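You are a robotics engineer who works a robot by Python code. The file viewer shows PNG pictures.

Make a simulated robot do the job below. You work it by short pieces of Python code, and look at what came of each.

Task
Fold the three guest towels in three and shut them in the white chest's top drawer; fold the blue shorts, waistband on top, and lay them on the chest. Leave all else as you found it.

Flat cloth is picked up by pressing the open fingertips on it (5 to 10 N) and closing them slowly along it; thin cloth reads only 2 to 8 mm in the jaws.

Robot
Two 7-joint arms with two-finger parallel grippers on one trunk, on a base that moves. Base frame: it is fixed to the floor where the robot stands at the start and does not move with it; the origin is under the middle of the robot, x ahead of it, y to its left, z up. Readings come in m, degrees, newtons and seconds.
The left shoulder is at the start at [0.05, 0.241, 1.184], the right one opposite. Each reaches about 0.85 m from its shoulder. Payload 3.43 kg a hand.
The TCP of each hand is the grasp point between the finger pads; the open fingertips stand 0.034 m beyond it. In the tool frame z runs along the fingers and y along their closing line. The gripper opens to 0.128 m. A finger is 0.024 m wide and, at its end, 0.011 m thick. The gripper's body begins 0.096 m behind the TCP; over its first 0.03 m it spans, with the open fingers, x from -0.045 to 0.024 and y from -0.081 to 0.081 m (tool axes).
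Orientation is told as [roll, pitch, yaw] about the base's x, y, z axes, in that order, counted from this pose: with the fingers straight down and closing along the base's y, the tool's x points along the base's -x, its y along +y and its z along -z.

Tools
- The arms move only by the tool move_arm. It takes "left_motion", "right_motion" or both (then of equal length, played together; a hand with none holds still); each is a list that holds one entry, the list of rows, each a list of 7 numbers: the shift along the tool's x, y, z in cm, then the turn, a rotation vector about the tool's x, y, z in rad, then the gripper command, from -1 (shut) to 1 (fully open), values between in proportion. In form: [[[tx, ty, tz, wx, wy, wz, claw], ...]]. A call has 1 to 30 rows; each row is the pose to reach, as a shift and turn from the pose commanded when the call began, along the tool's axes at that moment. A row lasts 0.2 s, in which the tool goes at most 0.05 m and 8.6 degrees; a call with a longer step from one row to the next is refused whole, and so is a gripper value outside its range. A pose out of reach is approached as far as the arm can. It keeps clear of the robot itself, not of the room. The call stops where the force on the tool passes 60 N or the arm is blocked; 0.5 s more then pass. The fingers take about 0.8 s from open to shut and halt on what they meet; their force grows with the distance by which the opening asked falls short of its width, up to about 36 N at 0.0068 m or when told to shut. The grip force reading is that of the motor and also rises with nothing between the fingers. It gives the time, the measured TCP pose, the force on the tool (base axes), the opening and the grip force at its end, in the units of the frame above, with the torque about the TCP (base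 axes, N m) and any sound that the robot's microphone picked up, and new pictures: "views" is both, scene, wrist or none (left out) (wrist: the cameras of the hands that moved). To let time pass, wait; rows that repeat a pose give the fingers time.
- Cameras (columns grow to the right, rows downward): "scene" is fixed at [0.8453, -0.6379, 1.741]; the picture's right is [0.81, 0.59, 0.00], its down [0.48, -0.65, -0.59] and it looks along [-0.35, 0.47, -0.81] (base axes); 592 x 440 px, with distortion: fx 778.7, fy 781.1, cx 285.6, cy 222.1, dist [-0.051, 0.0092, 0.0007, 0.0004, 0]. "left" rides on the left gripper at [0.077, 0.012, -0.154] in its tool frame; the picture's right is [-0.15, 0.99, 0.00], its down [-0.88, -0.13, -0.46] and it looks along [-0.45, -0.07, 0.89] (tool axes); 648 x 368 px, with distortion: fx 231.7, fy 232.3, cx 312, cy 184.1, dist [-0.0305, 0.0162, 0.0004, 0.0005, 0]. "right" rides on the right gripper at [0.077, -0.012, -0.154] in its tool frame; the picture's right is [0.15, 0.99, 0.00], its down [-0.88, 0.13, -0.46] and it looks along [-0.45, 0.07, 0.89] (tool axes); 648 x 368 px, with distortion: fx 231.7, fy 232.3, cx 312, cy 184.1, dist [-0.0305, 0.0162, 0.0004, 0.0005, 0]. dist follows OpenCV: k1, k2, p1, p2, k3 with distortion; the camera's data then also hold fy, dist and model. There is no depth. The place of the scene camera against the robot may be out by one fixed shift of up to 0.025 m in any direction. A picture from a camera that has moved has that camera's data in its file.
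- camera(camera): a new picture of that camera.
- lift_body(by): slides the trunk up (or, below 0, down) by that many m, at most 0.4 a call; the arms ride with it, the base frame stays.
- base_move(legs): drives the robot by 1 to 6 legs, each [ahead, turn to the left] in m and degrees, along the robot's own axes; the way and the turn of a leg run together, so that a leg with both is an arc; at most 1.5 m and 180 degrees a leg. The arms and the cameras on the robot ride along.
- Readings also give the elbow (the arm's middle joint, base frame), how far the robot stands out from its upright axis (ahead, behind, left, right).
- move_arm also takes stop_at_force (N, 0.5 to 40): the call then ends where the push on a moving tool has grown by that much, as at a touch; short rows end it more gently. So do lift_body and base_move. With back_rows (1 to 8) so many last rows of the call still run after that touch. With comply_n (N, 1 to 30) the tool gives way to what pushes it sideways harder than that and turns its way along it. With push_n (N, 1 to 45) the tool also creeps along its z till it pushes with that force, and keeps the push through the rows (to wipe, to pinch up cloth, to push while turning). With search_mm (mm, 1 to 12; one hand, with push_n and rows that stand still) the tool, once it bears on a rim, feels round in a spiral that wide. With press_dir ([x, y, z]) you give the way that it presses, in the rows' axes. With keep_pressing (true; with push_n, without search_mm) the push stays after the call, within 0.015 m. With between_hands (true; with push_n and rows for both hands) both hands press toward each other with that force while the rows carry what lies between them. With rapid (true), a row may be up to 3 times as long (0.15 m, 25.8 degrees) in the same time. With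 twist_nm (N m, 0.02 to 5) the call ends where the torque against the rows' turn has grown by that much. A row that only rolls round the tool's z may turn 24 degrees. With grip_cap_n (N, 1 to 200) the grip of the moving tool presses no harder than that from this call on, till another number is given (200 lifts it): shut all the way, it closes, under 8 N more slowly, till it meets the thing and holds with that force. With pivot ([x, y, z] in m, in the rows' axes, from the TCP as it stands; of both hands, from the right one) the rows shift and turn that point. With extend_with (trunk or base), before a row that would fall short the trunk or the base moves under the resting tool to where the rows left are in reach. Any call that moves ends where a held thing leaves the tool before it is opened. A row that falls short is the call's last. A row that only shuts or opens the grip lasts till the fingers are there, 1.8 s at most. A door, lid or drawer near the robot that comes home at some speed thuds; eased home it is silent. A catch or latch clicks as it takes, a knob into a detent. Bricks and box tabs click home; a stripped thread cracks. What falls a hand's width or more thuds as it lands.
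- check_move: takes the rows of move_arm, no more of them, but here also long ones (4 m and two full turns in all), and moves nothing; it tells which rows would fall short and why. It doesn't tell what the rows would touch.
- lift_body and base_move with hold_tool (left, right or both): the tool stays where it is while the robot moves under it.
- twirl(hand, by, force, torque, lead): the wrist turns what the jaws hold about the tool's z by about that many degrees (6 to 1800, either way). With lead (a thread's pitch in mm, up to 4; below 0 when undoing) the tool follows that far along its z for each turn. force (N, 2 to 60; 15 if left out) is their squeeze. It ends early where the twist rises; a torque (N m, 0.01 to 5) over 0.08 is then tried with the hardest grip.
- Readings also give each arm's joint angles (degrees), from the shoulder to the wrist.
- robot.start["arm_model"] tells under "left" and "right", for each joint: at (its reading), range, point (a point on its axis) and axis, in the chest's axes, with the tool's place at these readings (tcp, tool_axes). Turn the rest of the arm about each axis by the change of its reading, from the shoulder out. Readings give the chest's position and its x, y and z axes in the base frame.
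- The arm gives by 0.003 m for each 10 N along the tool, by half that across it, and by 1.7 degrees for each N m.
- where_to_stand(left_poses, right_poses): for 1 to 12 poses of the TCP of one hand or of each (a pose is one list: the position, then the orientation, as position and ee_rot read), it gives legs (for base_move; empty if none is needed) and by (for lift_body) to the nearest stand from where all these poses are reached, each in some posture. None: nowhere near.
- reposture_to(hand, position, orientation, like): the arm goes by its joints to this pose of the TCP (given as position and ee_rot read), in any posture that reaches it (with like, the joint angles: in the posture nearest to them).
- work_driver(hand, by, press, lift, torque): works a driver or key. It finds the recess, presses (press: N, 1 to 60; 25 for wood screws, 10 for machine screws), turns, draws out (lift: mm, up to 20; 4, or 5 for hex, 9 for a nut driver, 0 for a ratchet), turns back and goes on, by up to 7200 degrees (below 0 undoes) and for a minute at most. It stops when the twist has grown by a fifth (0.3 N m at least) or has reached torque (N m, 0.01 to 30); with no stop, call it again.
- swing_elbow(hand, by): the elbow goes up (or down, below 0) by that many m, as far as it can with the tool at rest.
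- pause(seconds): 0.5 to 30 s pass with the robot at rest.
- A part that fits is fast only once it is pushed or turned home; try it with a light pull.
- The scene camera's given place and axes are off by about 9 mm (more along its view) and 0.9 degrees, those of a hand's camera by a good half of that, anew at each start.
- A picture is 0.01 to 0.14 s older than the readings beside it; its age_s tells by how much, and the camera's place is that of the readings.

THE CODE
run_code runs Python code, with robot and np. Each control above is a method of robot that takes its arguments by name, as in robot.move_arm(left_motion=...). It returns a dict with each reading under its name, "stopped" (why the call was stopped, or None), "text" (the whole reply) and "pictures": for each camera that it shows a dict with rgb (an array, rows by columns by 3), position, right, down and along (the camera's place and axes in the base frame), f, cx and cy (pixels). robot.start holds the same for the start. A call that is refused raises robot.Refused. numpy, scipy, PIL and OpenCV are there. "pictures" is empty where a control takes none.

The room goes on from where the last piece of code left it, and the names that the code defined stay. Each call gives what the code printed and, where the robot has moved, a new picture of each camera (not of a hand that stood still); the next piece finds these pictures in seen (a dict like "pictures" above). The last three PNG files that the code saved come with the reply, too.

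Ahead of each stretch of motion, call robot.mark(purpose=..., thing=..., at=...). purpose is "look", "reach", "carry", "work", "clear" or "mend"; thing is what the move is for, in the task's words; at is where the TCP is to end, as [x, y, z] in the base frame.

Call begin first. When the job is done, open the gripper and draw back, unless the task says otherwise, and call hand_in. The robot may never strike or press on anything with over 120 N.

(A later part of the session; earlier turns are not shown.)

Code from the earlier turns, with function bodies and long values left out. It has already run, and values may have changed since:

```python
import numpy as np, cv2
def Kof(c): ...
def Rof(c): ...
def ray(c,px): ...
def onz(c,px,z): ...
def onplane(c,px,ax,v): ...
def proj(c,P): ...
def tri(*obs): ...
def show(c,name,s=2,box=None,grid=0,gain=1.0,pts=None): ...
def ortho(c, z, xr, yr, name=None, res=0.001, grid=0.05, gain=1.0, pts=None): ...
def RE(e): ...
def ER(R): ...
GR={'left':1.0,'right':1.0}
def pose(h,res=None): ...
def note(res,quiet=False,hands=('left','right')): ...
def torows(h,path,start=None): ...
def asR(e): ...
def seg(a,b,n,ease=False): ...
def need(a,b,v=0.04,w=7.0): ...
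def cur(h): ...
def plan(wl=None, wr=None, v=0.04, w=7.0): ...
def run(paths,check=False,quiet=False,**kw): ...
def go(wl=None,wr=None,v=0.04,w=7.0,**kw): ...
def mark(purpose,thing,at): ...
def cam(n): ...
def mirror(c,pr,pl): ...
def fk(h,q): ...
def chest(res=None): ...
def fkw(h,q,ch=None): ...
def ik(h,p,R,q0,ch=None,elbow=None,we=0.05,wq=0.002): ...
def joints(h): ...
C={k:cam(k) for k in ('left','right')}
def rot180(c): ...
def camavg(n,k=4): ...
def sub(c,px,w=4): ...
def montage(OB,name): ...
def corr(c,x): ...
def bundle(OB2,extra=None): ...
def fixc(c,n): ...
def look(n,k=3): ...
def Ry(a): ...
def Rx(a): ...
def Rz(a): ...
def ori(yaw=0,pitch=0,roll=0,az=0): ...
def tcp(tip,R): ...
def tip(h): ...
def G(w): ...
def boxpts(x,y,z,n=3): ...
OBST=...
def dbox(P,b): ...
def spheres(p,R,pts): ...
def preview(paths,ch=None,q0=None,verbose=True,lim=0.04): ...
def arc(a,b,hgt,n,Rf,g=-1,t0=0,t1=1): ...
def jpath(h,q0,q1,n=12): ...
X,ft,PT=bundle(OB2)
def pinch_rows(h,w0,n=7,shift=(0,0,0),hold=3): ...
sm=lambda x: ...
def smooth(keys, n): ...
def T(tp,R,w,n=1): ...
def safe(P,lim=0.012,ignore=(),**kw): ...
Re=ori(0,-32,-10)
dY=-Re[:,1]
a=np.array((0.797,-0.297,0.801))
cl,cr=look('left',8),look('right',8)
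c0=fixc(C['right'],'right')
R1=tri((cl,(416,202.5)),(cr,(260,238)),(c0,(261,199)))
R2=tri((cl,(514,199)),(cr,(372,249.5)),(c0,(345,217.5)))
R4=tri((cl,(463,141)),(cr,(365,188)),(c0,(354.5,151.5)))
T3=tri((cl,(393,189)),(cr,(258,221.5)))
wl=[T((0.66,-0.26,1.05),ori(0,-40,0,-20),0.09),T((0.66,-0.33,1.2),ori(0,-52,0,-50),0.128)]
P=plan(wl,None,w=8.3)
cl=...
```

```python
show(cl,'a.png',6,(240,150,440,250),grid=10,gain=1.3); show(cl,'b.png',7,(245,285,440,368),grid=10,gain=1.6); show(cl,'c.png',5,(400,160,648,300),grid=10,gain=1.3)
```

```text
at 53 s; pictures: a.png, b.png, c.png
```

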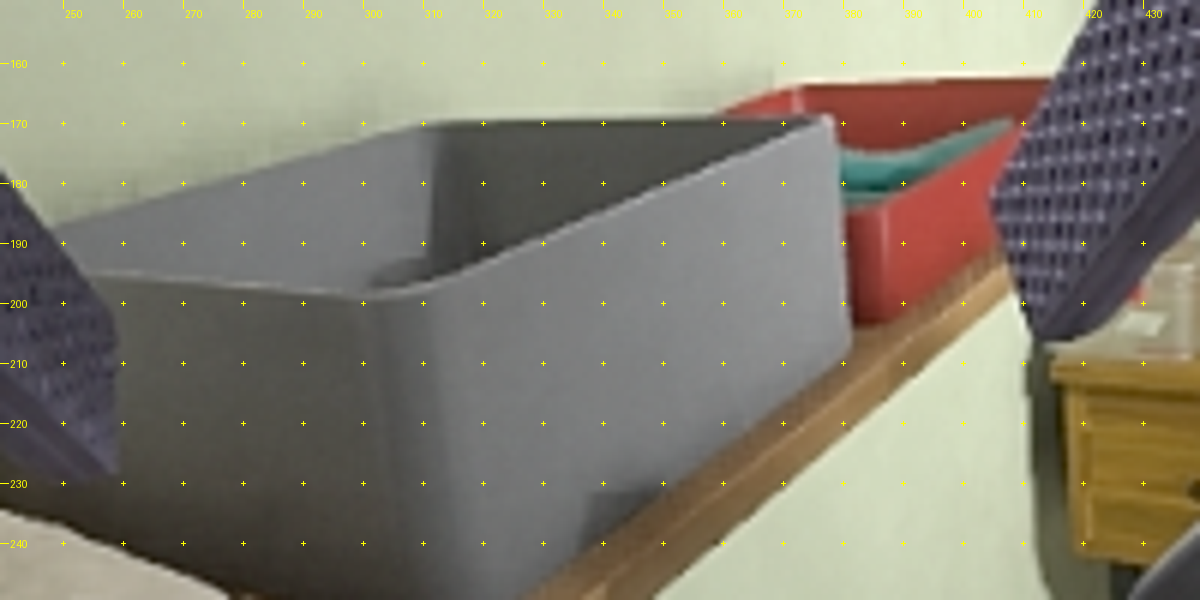

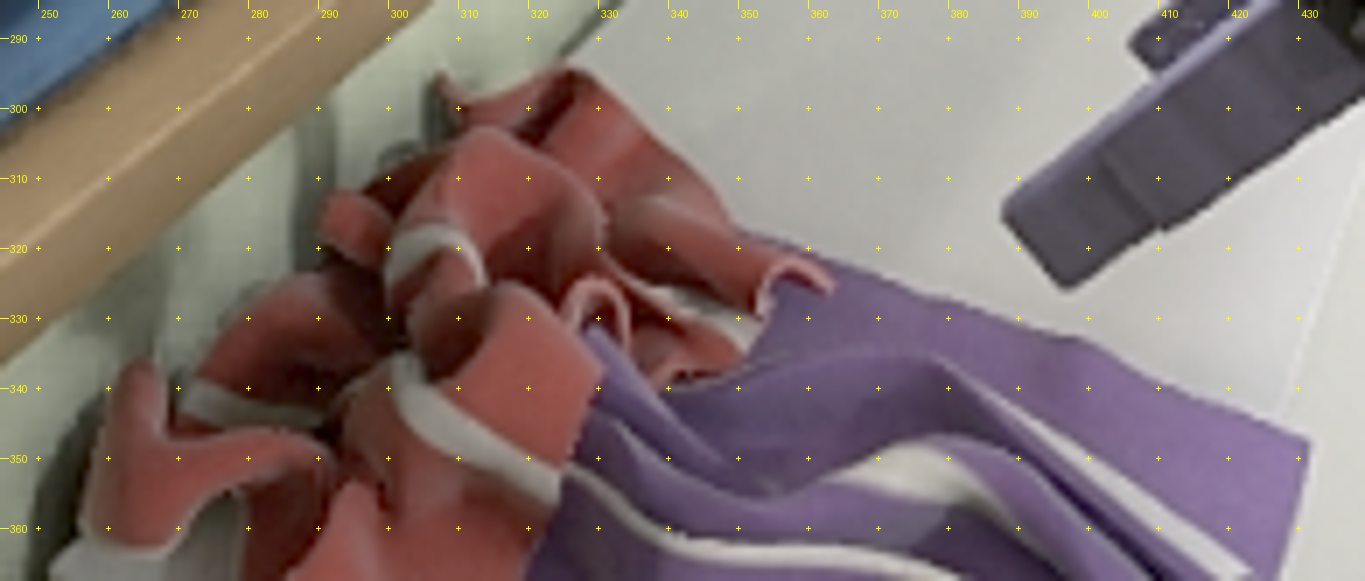

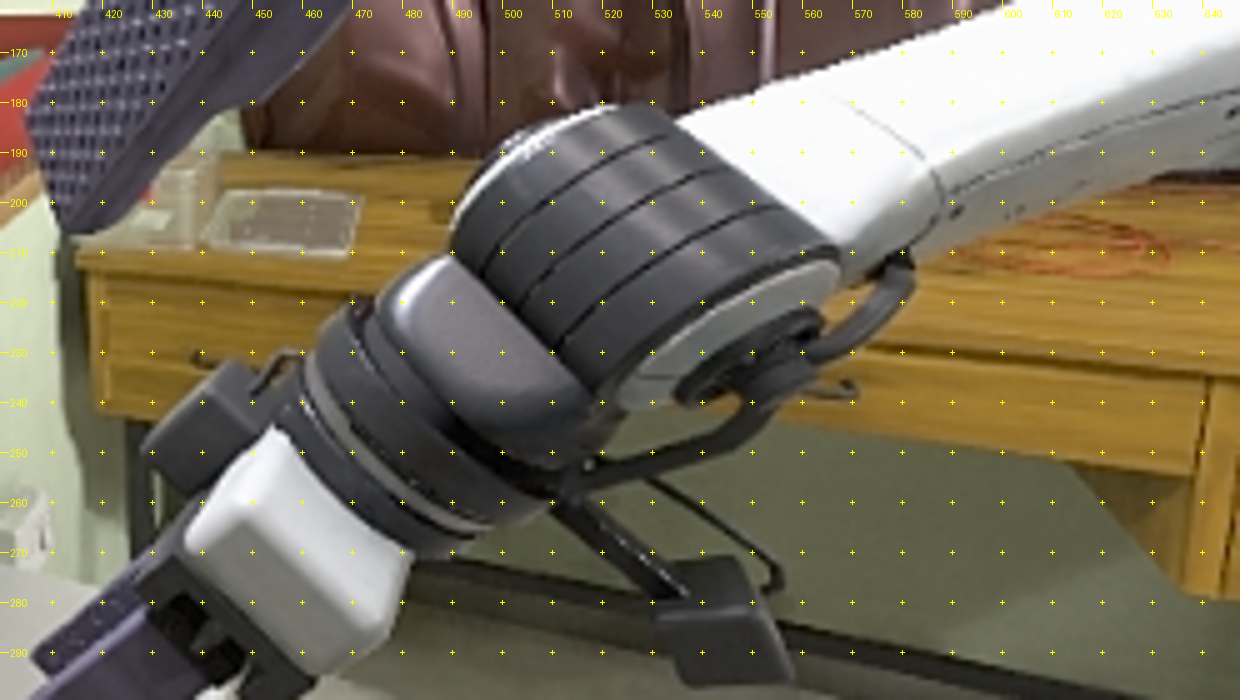

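```python
mark('look','the third guest towel',(0.0,-0.63,1.22))
r=note(robot.base_move(legs=[[-0.16,0],[0.04,-90]])); print(r['robot x, y, heading'])
D={k:look(k,4) for k in ('left','right')}
for k in D: show(D[k],k+'.png',2,gain=1.3)
```

```text
t 58.6 stopped: None
  left [-0.0119, -0.6255, 1.2204] [-0.4, -51.8, -140.3] F [-0.3, 0.4, -1.5] w 0.1275 gf 0.0 el [0.427, -0.542, 1.32]
  right [-0.2428, -0.6474, 0.9561] [4.1, -39.8, -97.2] F [1.1, 2.4, 2.3] w 0.0698 gf 0.2 el [-0.446, -0.28, 1.177]
  > stops so far: 1
[0.1041, -0.2204, -90.6]
at 59 s; pictures: scene, right, left, left.png, right.png
```

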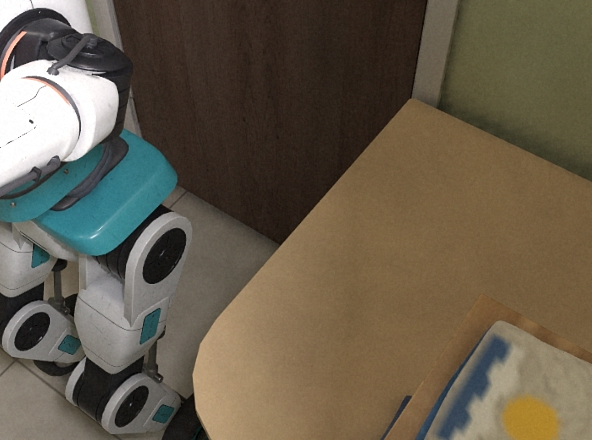

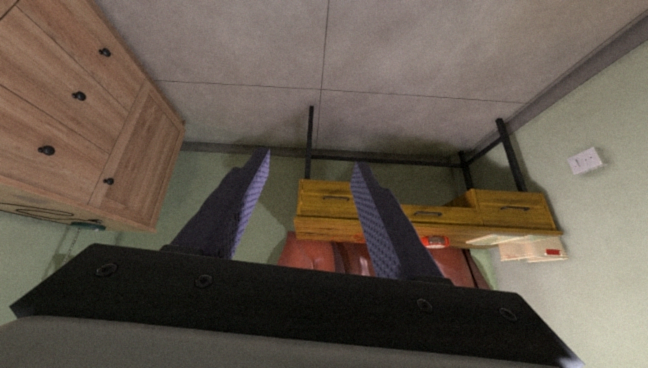

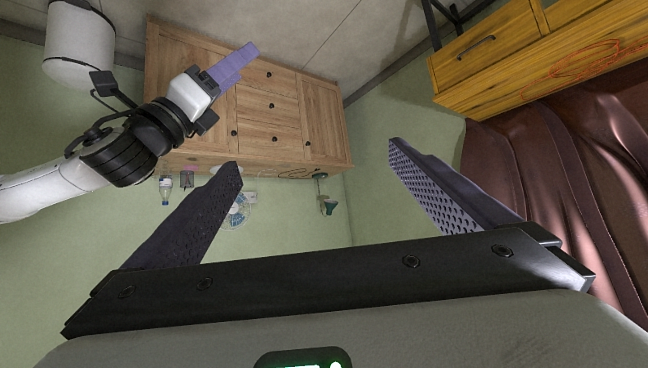

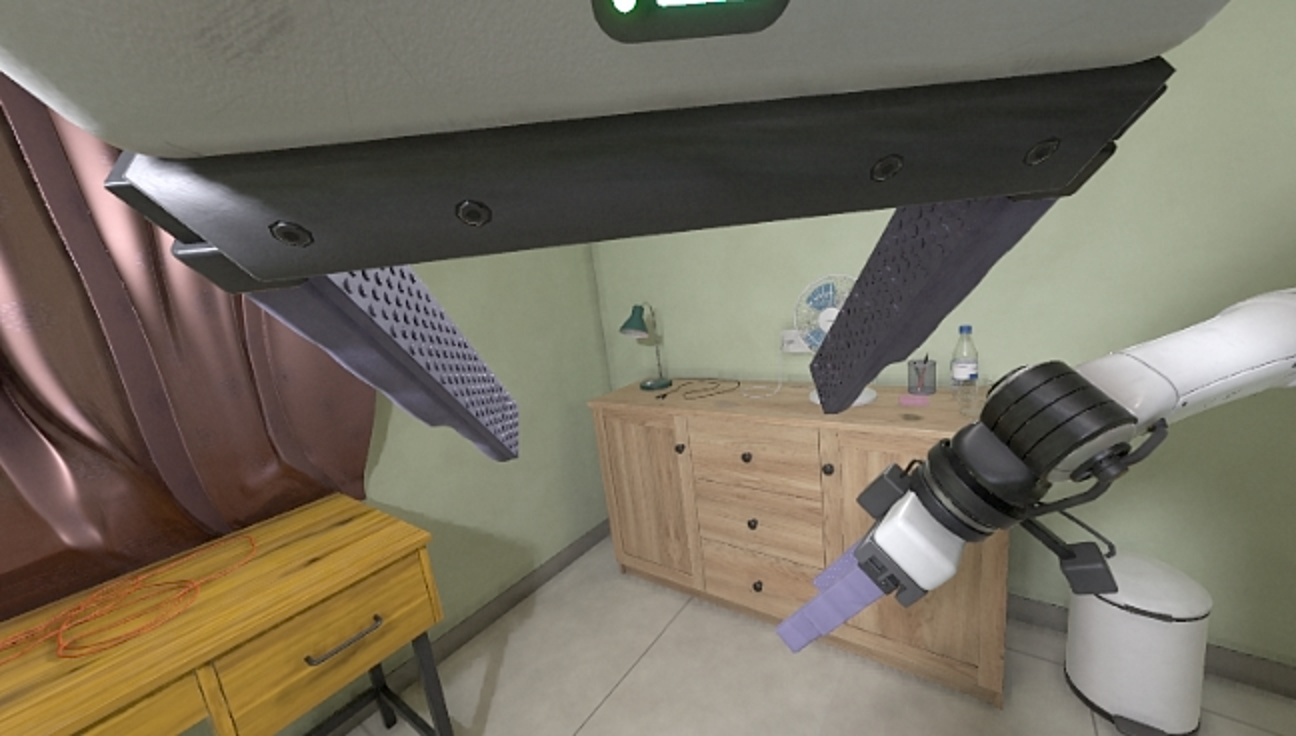

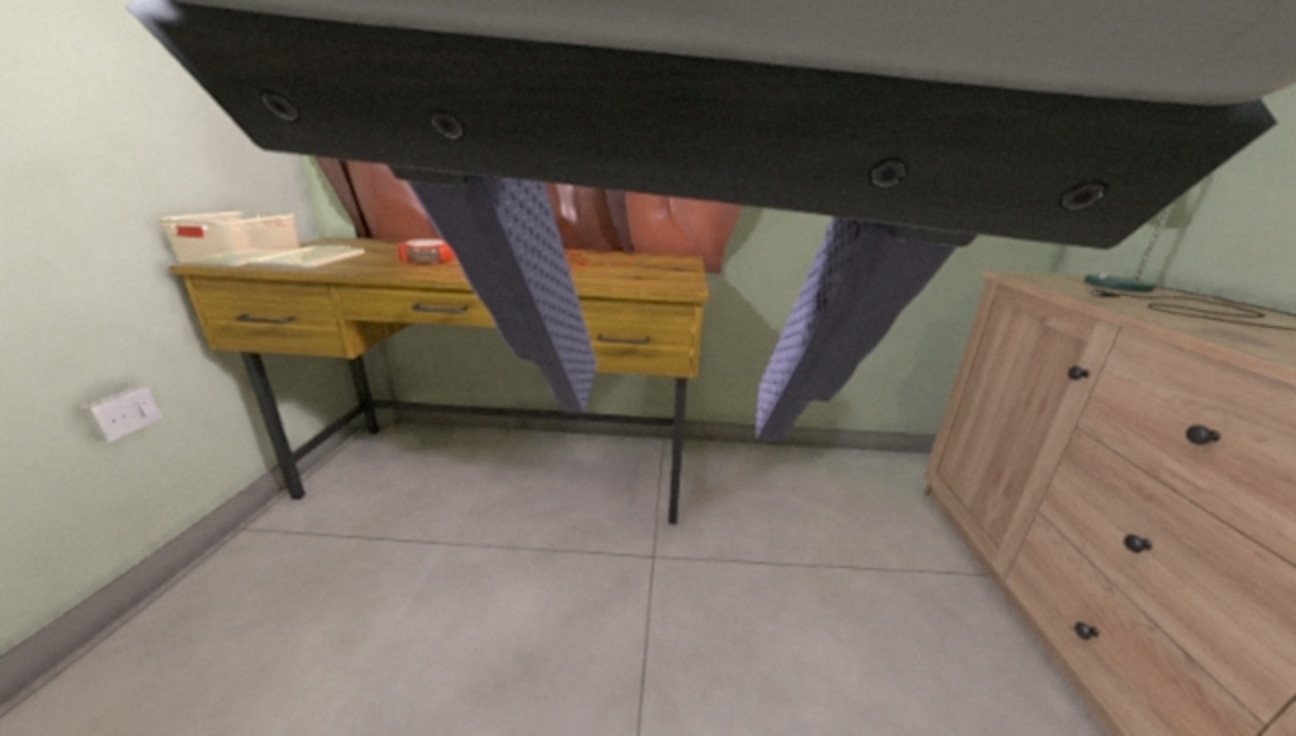

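```python
mark('reach','the guest towels',(0.56,-0.59,0.956))
r=note(robot.base_move(legs=[[0.04,90.6]])); print(r['robot x, y, heading'],r['chest position'],joints('left'),joints('right'))
D={k:look(k,4) for k in ('left','right')}
for k in D: show(D[k],k+'.png',2,gain=1.3)
```

```text
t 62.9 stopped: None
  left [0.5348, -0.366, 1.2202] [-0.4, -51.8, -50.3] F [-1.0, -0.3, -2.8] w 0.1275 gf 0.0 el [0.451, 0.073, 1.32]
  right [0.5568, -0.597, 0.9559] [4.1, -39.8, -7.2] F [-2.5, 1.8, 0.1] w 0.0698 gf 0.1 el [0.189, -0.8, 1.177]
  > stops so far: 1
[0.1356, -0.2474, -0.7] [0.1315, -0.2482, 1.1832] [ 116.3   19.1  -78.7  113.9 -100.2   64.2 -123.3] [ 106.9   91.3 -118.2  138.6 -133.    58.6 -115. ]
at 63 s; pictures: scene, right, left, left.png, right.png
```

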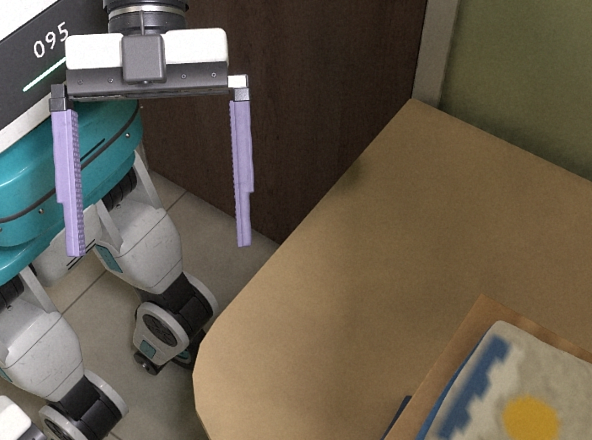

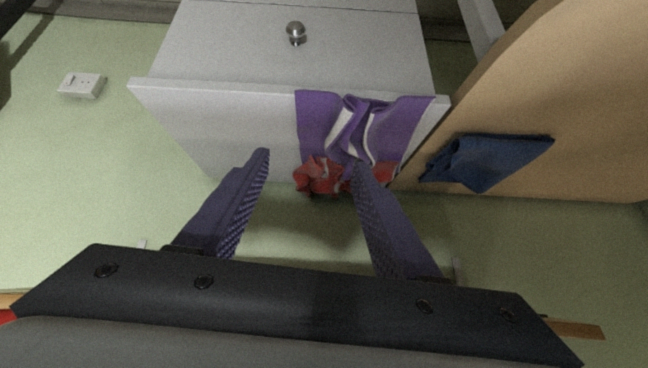

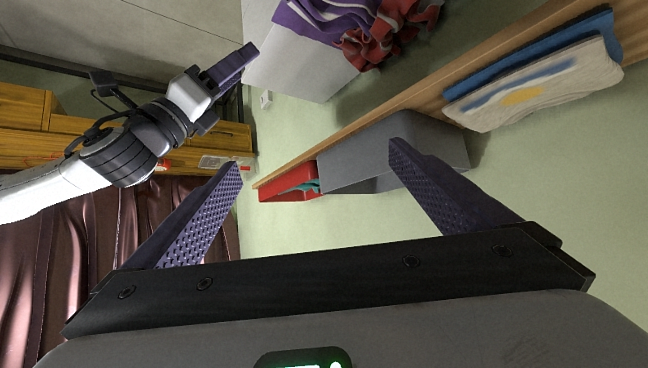

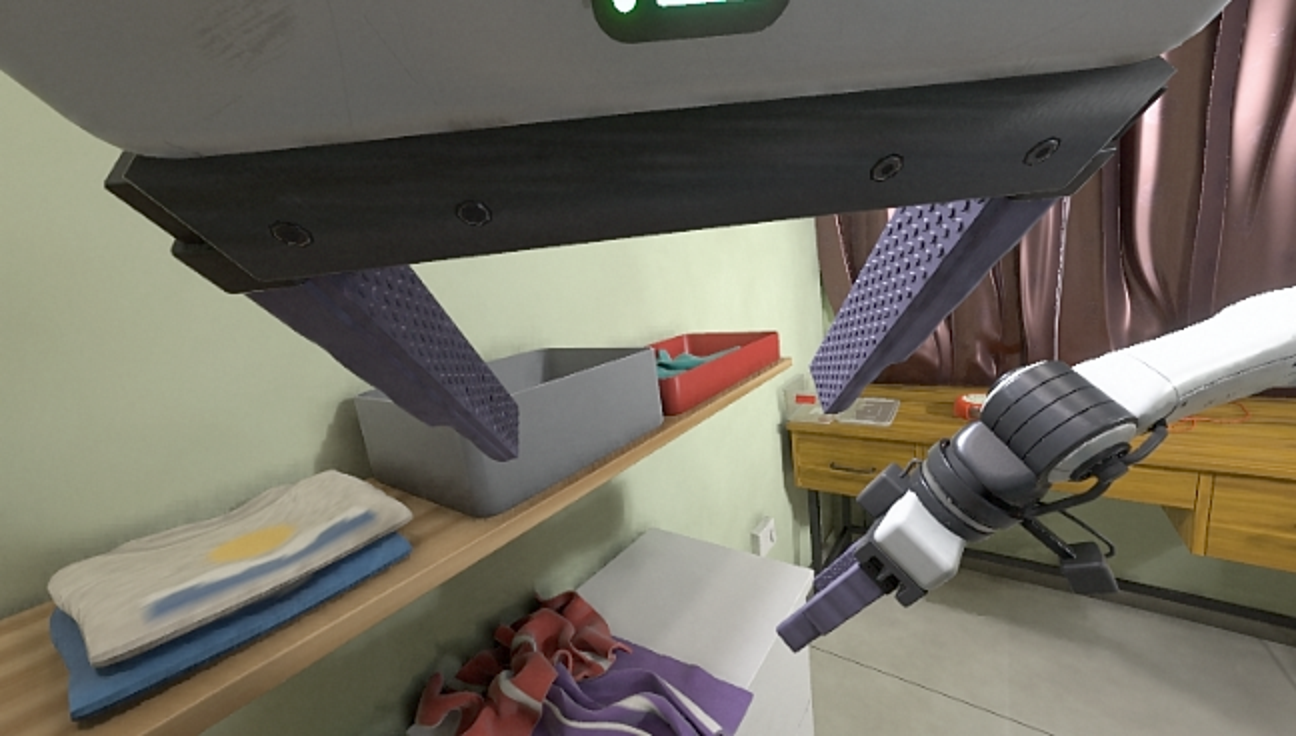

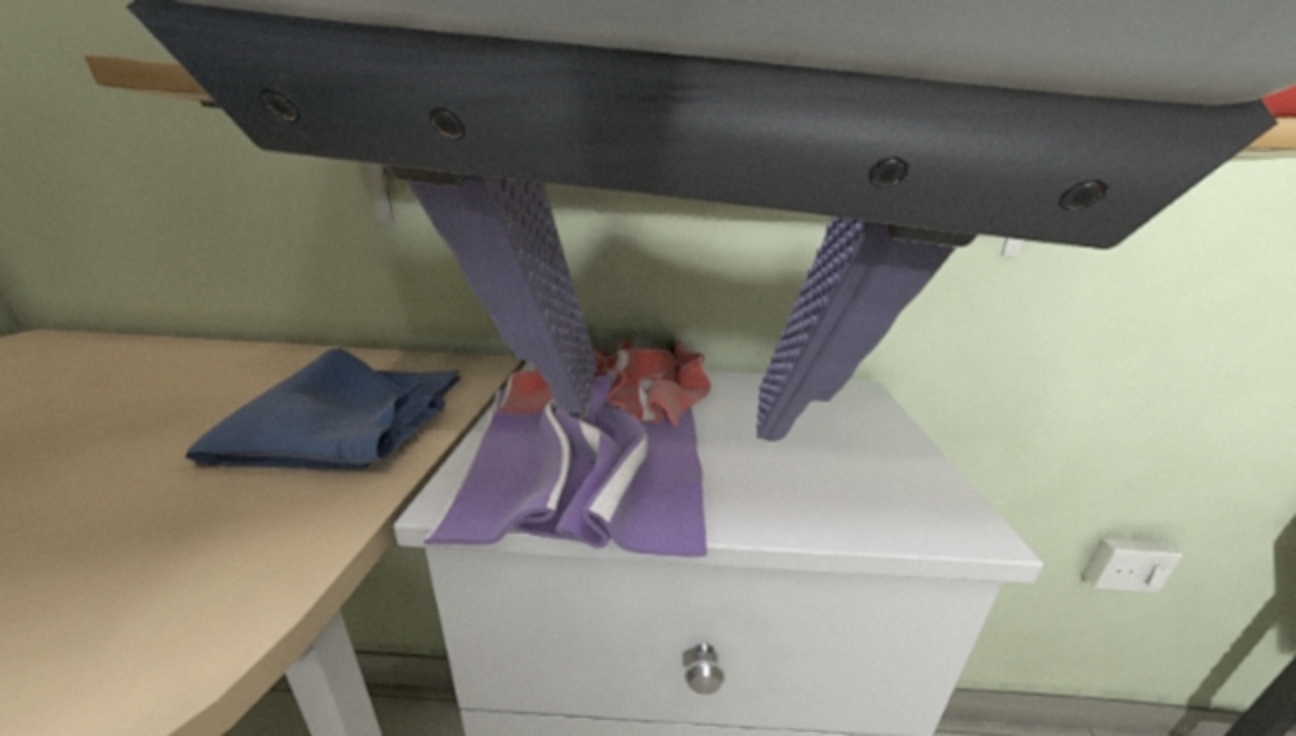

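```python
OBST['wallF']=((1.015,-2,0),(1.2,0.5,2.5))
OBST['bins']=((0.78,-1.3,1.07),(1.05,-0.42,1.23))
Rg=ori(-180,-50)
def spl(h,keys,n): return smooth([(tip(h),pose(h)[1],GR[h])]+[(k[0],k[1],G(k[2]) if k[2]>0 else -1.) for k in keys],n)
def fit(keysL=None,keysR=None,v=0.045,w=8.3,nmin=3):
    K={h:k for h,k in (('left',keysL),('right',keysR)) if k}
    for n in range(nmin,90):
        P={h:spl(h,k,n) for h,k in K.items()}
        if all(need(a,b,v,w)==1 for h in P for a,b in zip([cur(h)]+P[h][:-1],P[h])): return P
P=fit([((0.58,-0.30,0.93),ori(0,-42,0,-45),0.09)],[((0.69,-0.595,0.89),ori(-95,-46),0.06),((0.765,-0.59,0.84),Rg,0.055)])
if safe(P):
    mark('reach','the red guest towel',P['right'][-1][0]); r=run(P)
    cl,cr=look('left',6),look('right',8); show(cl,'left.png',2,gain=1.5); show(cr,'right.png',2,gain=1.5)
```

```text
left n 26 ikerr 0.0000 {} qend [  92.   29. -102.  125. -134.   57. -114.] elb [0.47 0.12 1.19]
right n 26 ikerr 0.0000 {} qend [  68.   62.  -92.   99. -155.   39.   71.] elb [ 0.33 -0.75  1.12]
OK
t 68.6 stopped: None
  left [0.5636, -0.2841, 0.9554] [0.2, -42.0, -45.3] F [-0.3, -1.8, -1.9] w 0.0909 gf 0.1 el [0.466, 0.123, 1.186]
  right [0.7393, -0.5897, 0.8615] [0.0, 50.2, -180.0] F [-3.9, 1.0, 2.1] w 0.055 gf 0.0 el [0.33, -0.754, 1.12]
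  > left joints allow a turn about the tool's z of: [130.0, -350.0]
  > right joints allow a turn about the tool's z of: [180.0, -270.0]
  > stops so far: 1
at 69 s; pictures: scene, right, left, left.png, right.png
```

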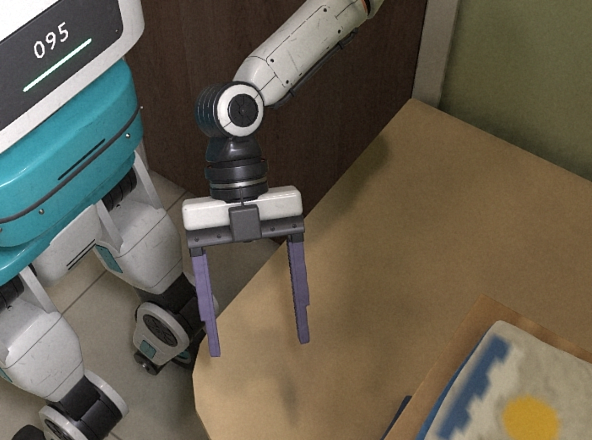

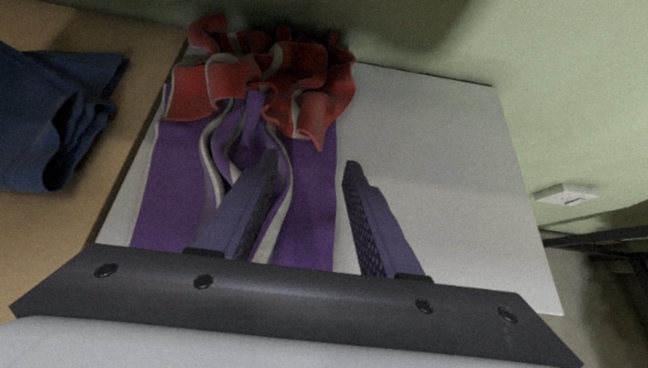

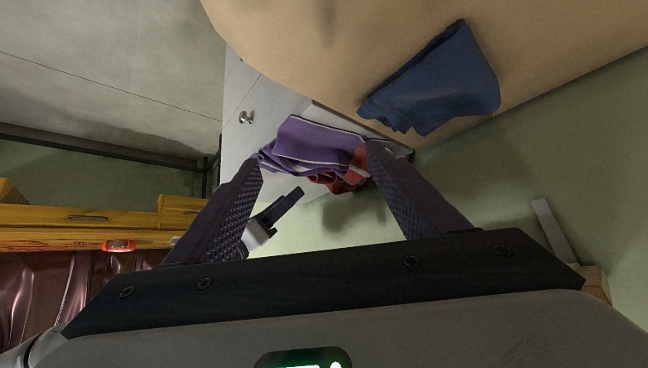

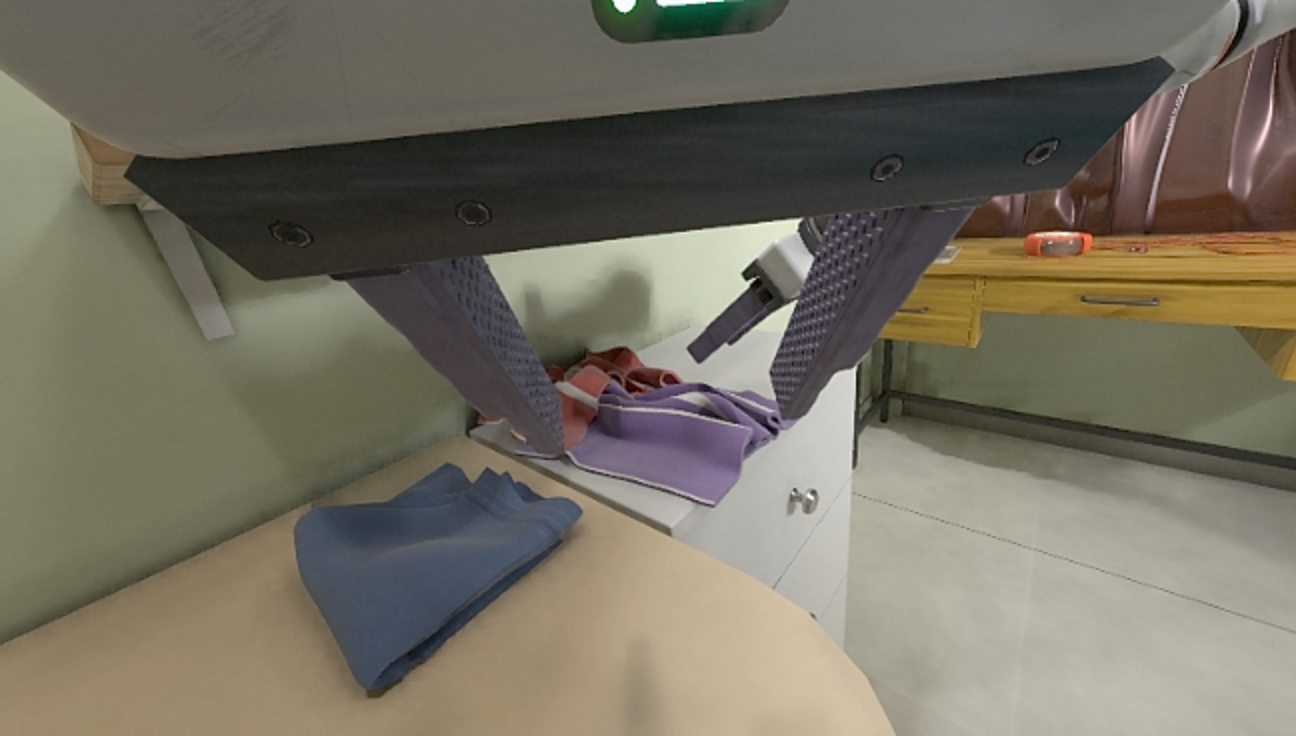

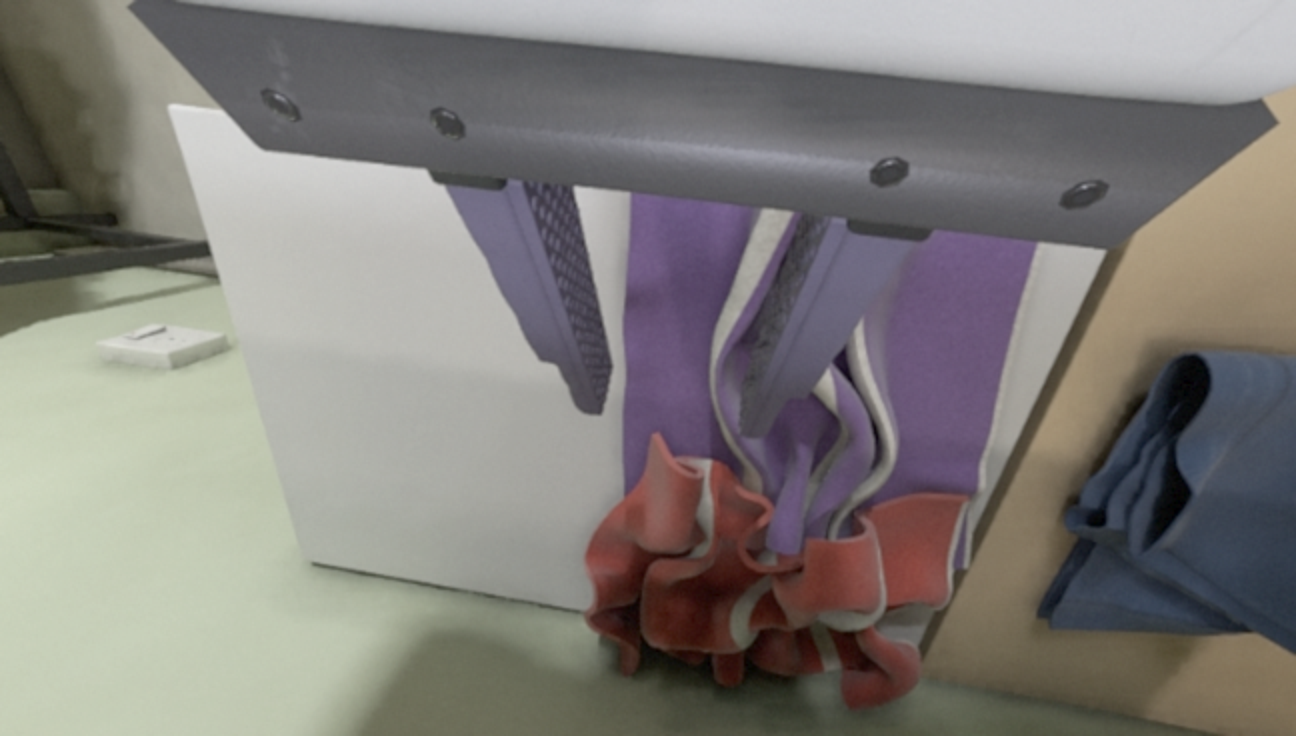

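```python
pts=[R2[0],(0.835,-0.59,0.795),(0.84,-0.565,0.772),(0.84,-0.62,0.772)]
show(cr,'a.png',10,(285,205,395,300),grid=10,gain=1.7,pts=pts); show(D['left'],'b.png',10,(250,285,340,360),grid=10,gain=1.7,pts=pts); show(cl,'c.png',10,(280,160,360,215),grid=10,gain=1.7,pts=pts)
```

```text
at 69 s; pictures: a.png, b.png, c.png
```

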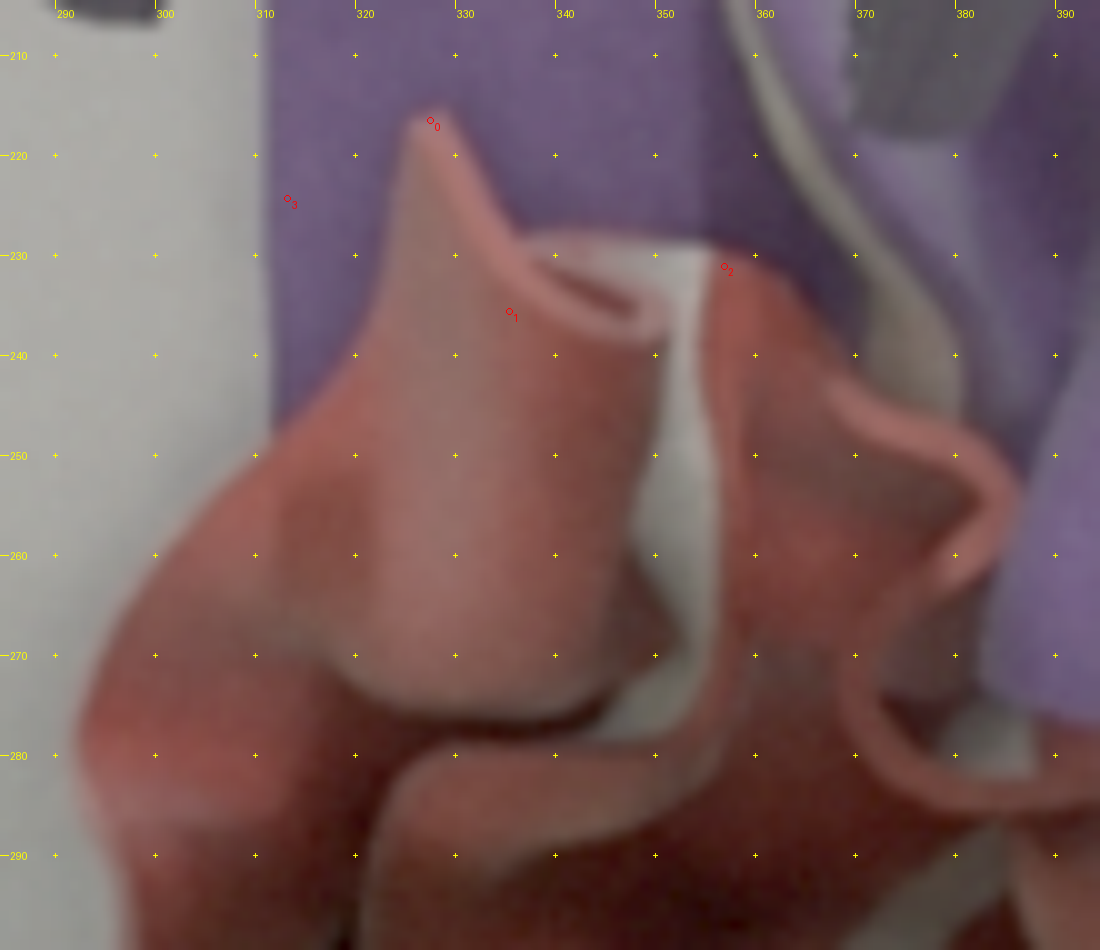

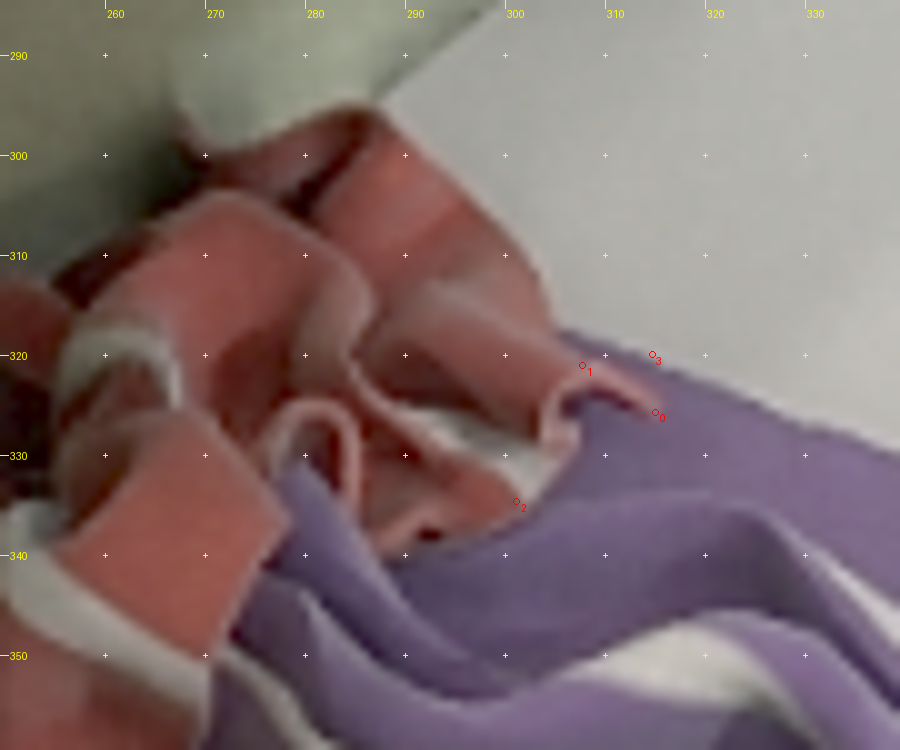

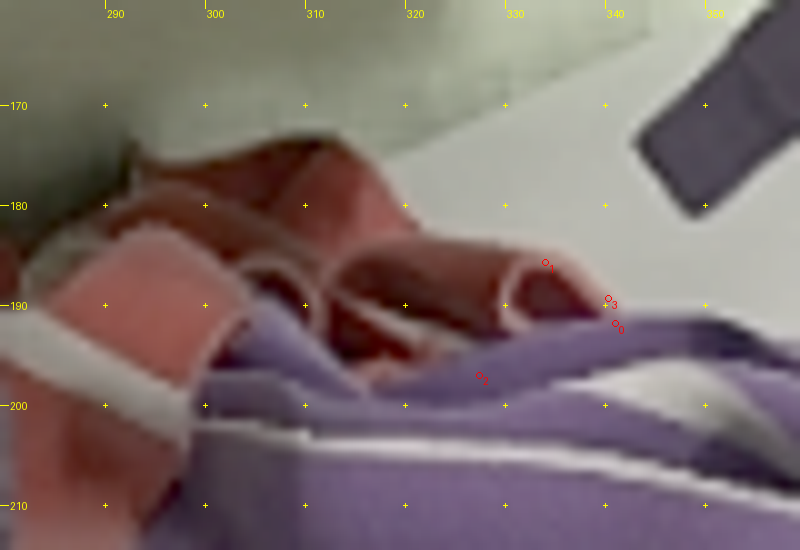

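```python
P=plan(None,[T((0.838,-0.590,0.818),Rg,0.05,3),T((0.851,-0.590,0.783),Rg,0.05,3),T((0.851,-0.590,0.783),Rg,0,5),T((0.851,-0.590,0.783),Rg,0,3)])
if safe(P):
    mark('reach','the red guest towel',P['right'][-1][0]); r=run(P)
    cl,cr=look('left',4),look('right',6); show(cl,'left.png',6,(240,120,420,260),gain=1.5); show(cr,'right.png',5,(230,120,470,320),gain=1.7)
```

```text
right n 14 ikerr 0.0000 {'shelf': (0.032, 'body', 2)} qend [  67.   44.  -95.   69. -149.   27.   65.] elb [ 0.39 -0.69  1.09]
OK
t 77.1 stopped: None
  right [0.8241, -0.5906, 0.8048] [0.0, 50.1, -180.0] F [-3.2, 1.7, 0.2] w 0.0062 gf 15.7 el [0.393, -0.694, 1.087]
  > right joints allow a turn about the tool's z of: [180.0, -280.0]
  > stops so far: 1
at 77 s; pictures: scene, right, left.png, right.png
```

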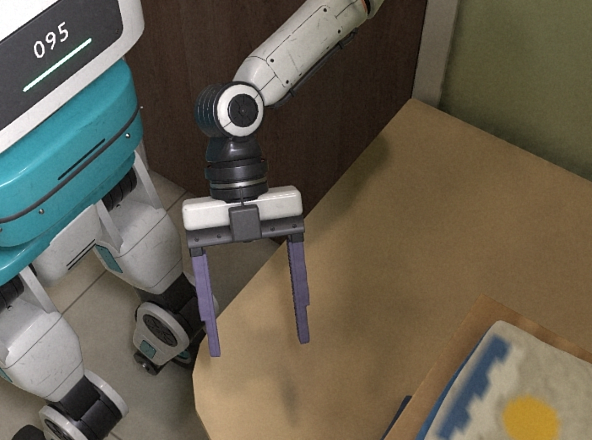

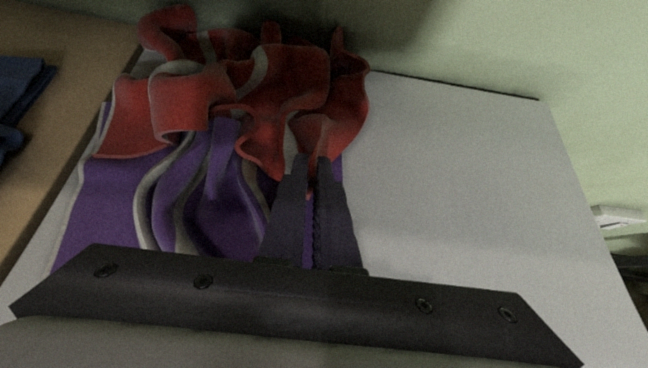

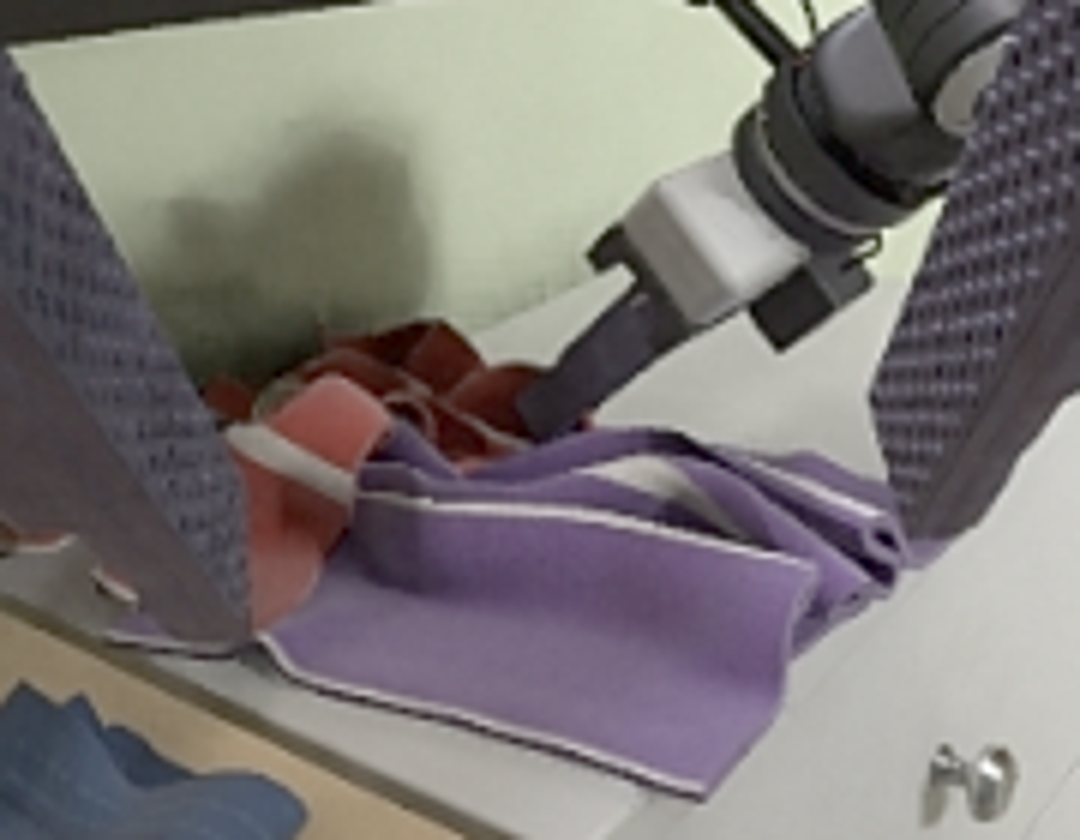

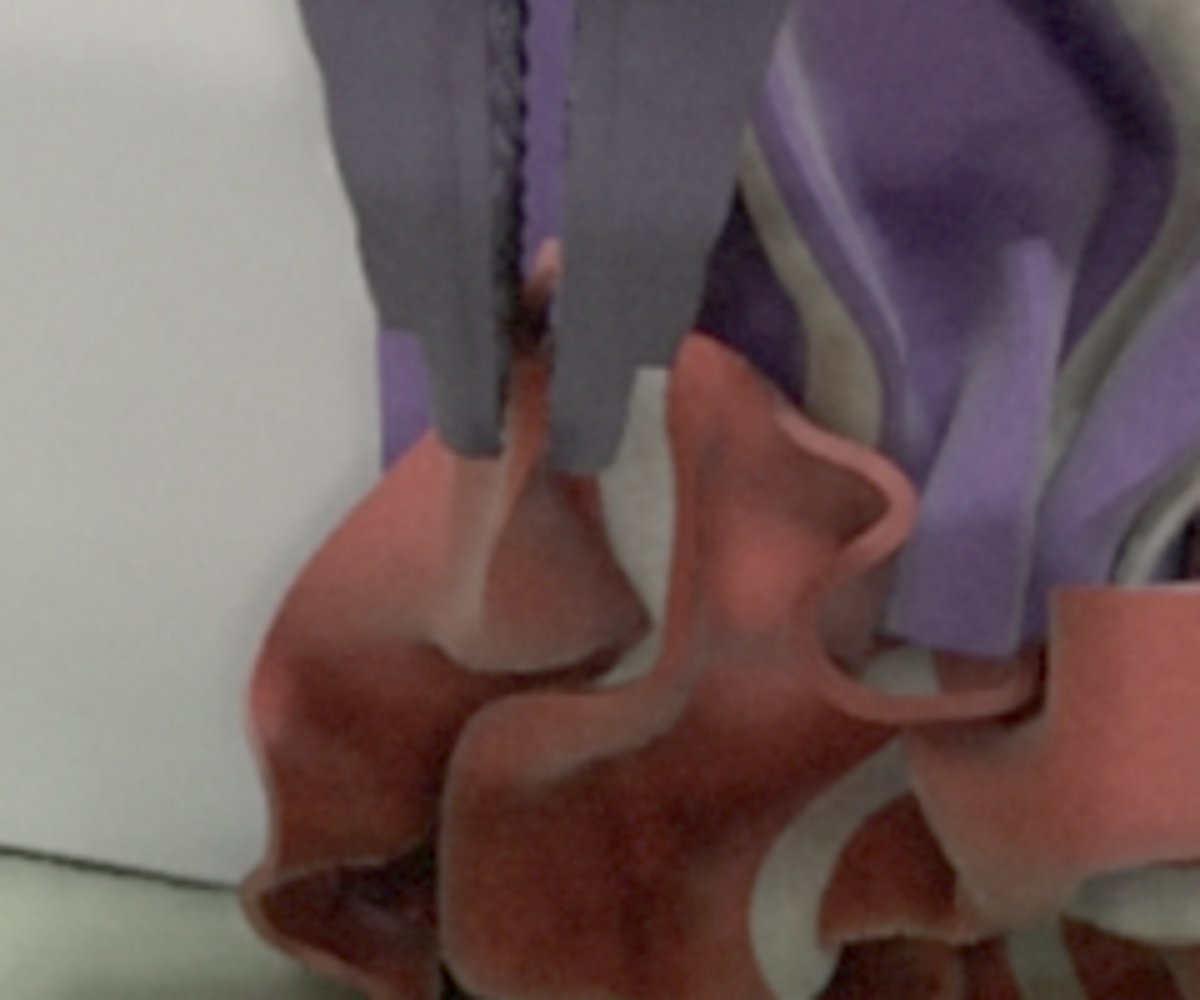

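```python
K=[((0.825,-0.60,0.86),ori(-180,-62),0),((0.735,-0.60,0.94),ori(-180,-66,0,5),0),((0.68,-0.57,1.10),ori(-180,-70,0,20),0)]
P=fit(None,K,v=0.035)
if safe(P):
    mark('carry','the red guest towel',P['right'][-1][0]); r=run(P)
    cl,cr=look('left',4),look('right',6); show(cl,'left.png',2,gain=1.5); show(cr,'right.png',2,gain=1.5)
```

```text
right n 16 ikerr 0.0003 {'shelf': (0.046, 'body', 2)} qend [   9.  107.  -16.  126. -147.   11.   70.] elb [ 0.18 -0.79  1.27]
OK
t 80.9 stopped: None
  right [0.6518, -0.5802, 1.1123] [0.2, 69.7, -159.7] F [-4.4, 2.7, 1.6] w 0.0062 gf 16.0 el [0.181, -0.796, 1.238]
  > right joints allow a turn about the tool's z of: [140.0, -260.0]
  > stops so far: 1
at 83 s; pictures: scene, right, left.png, right.png
```

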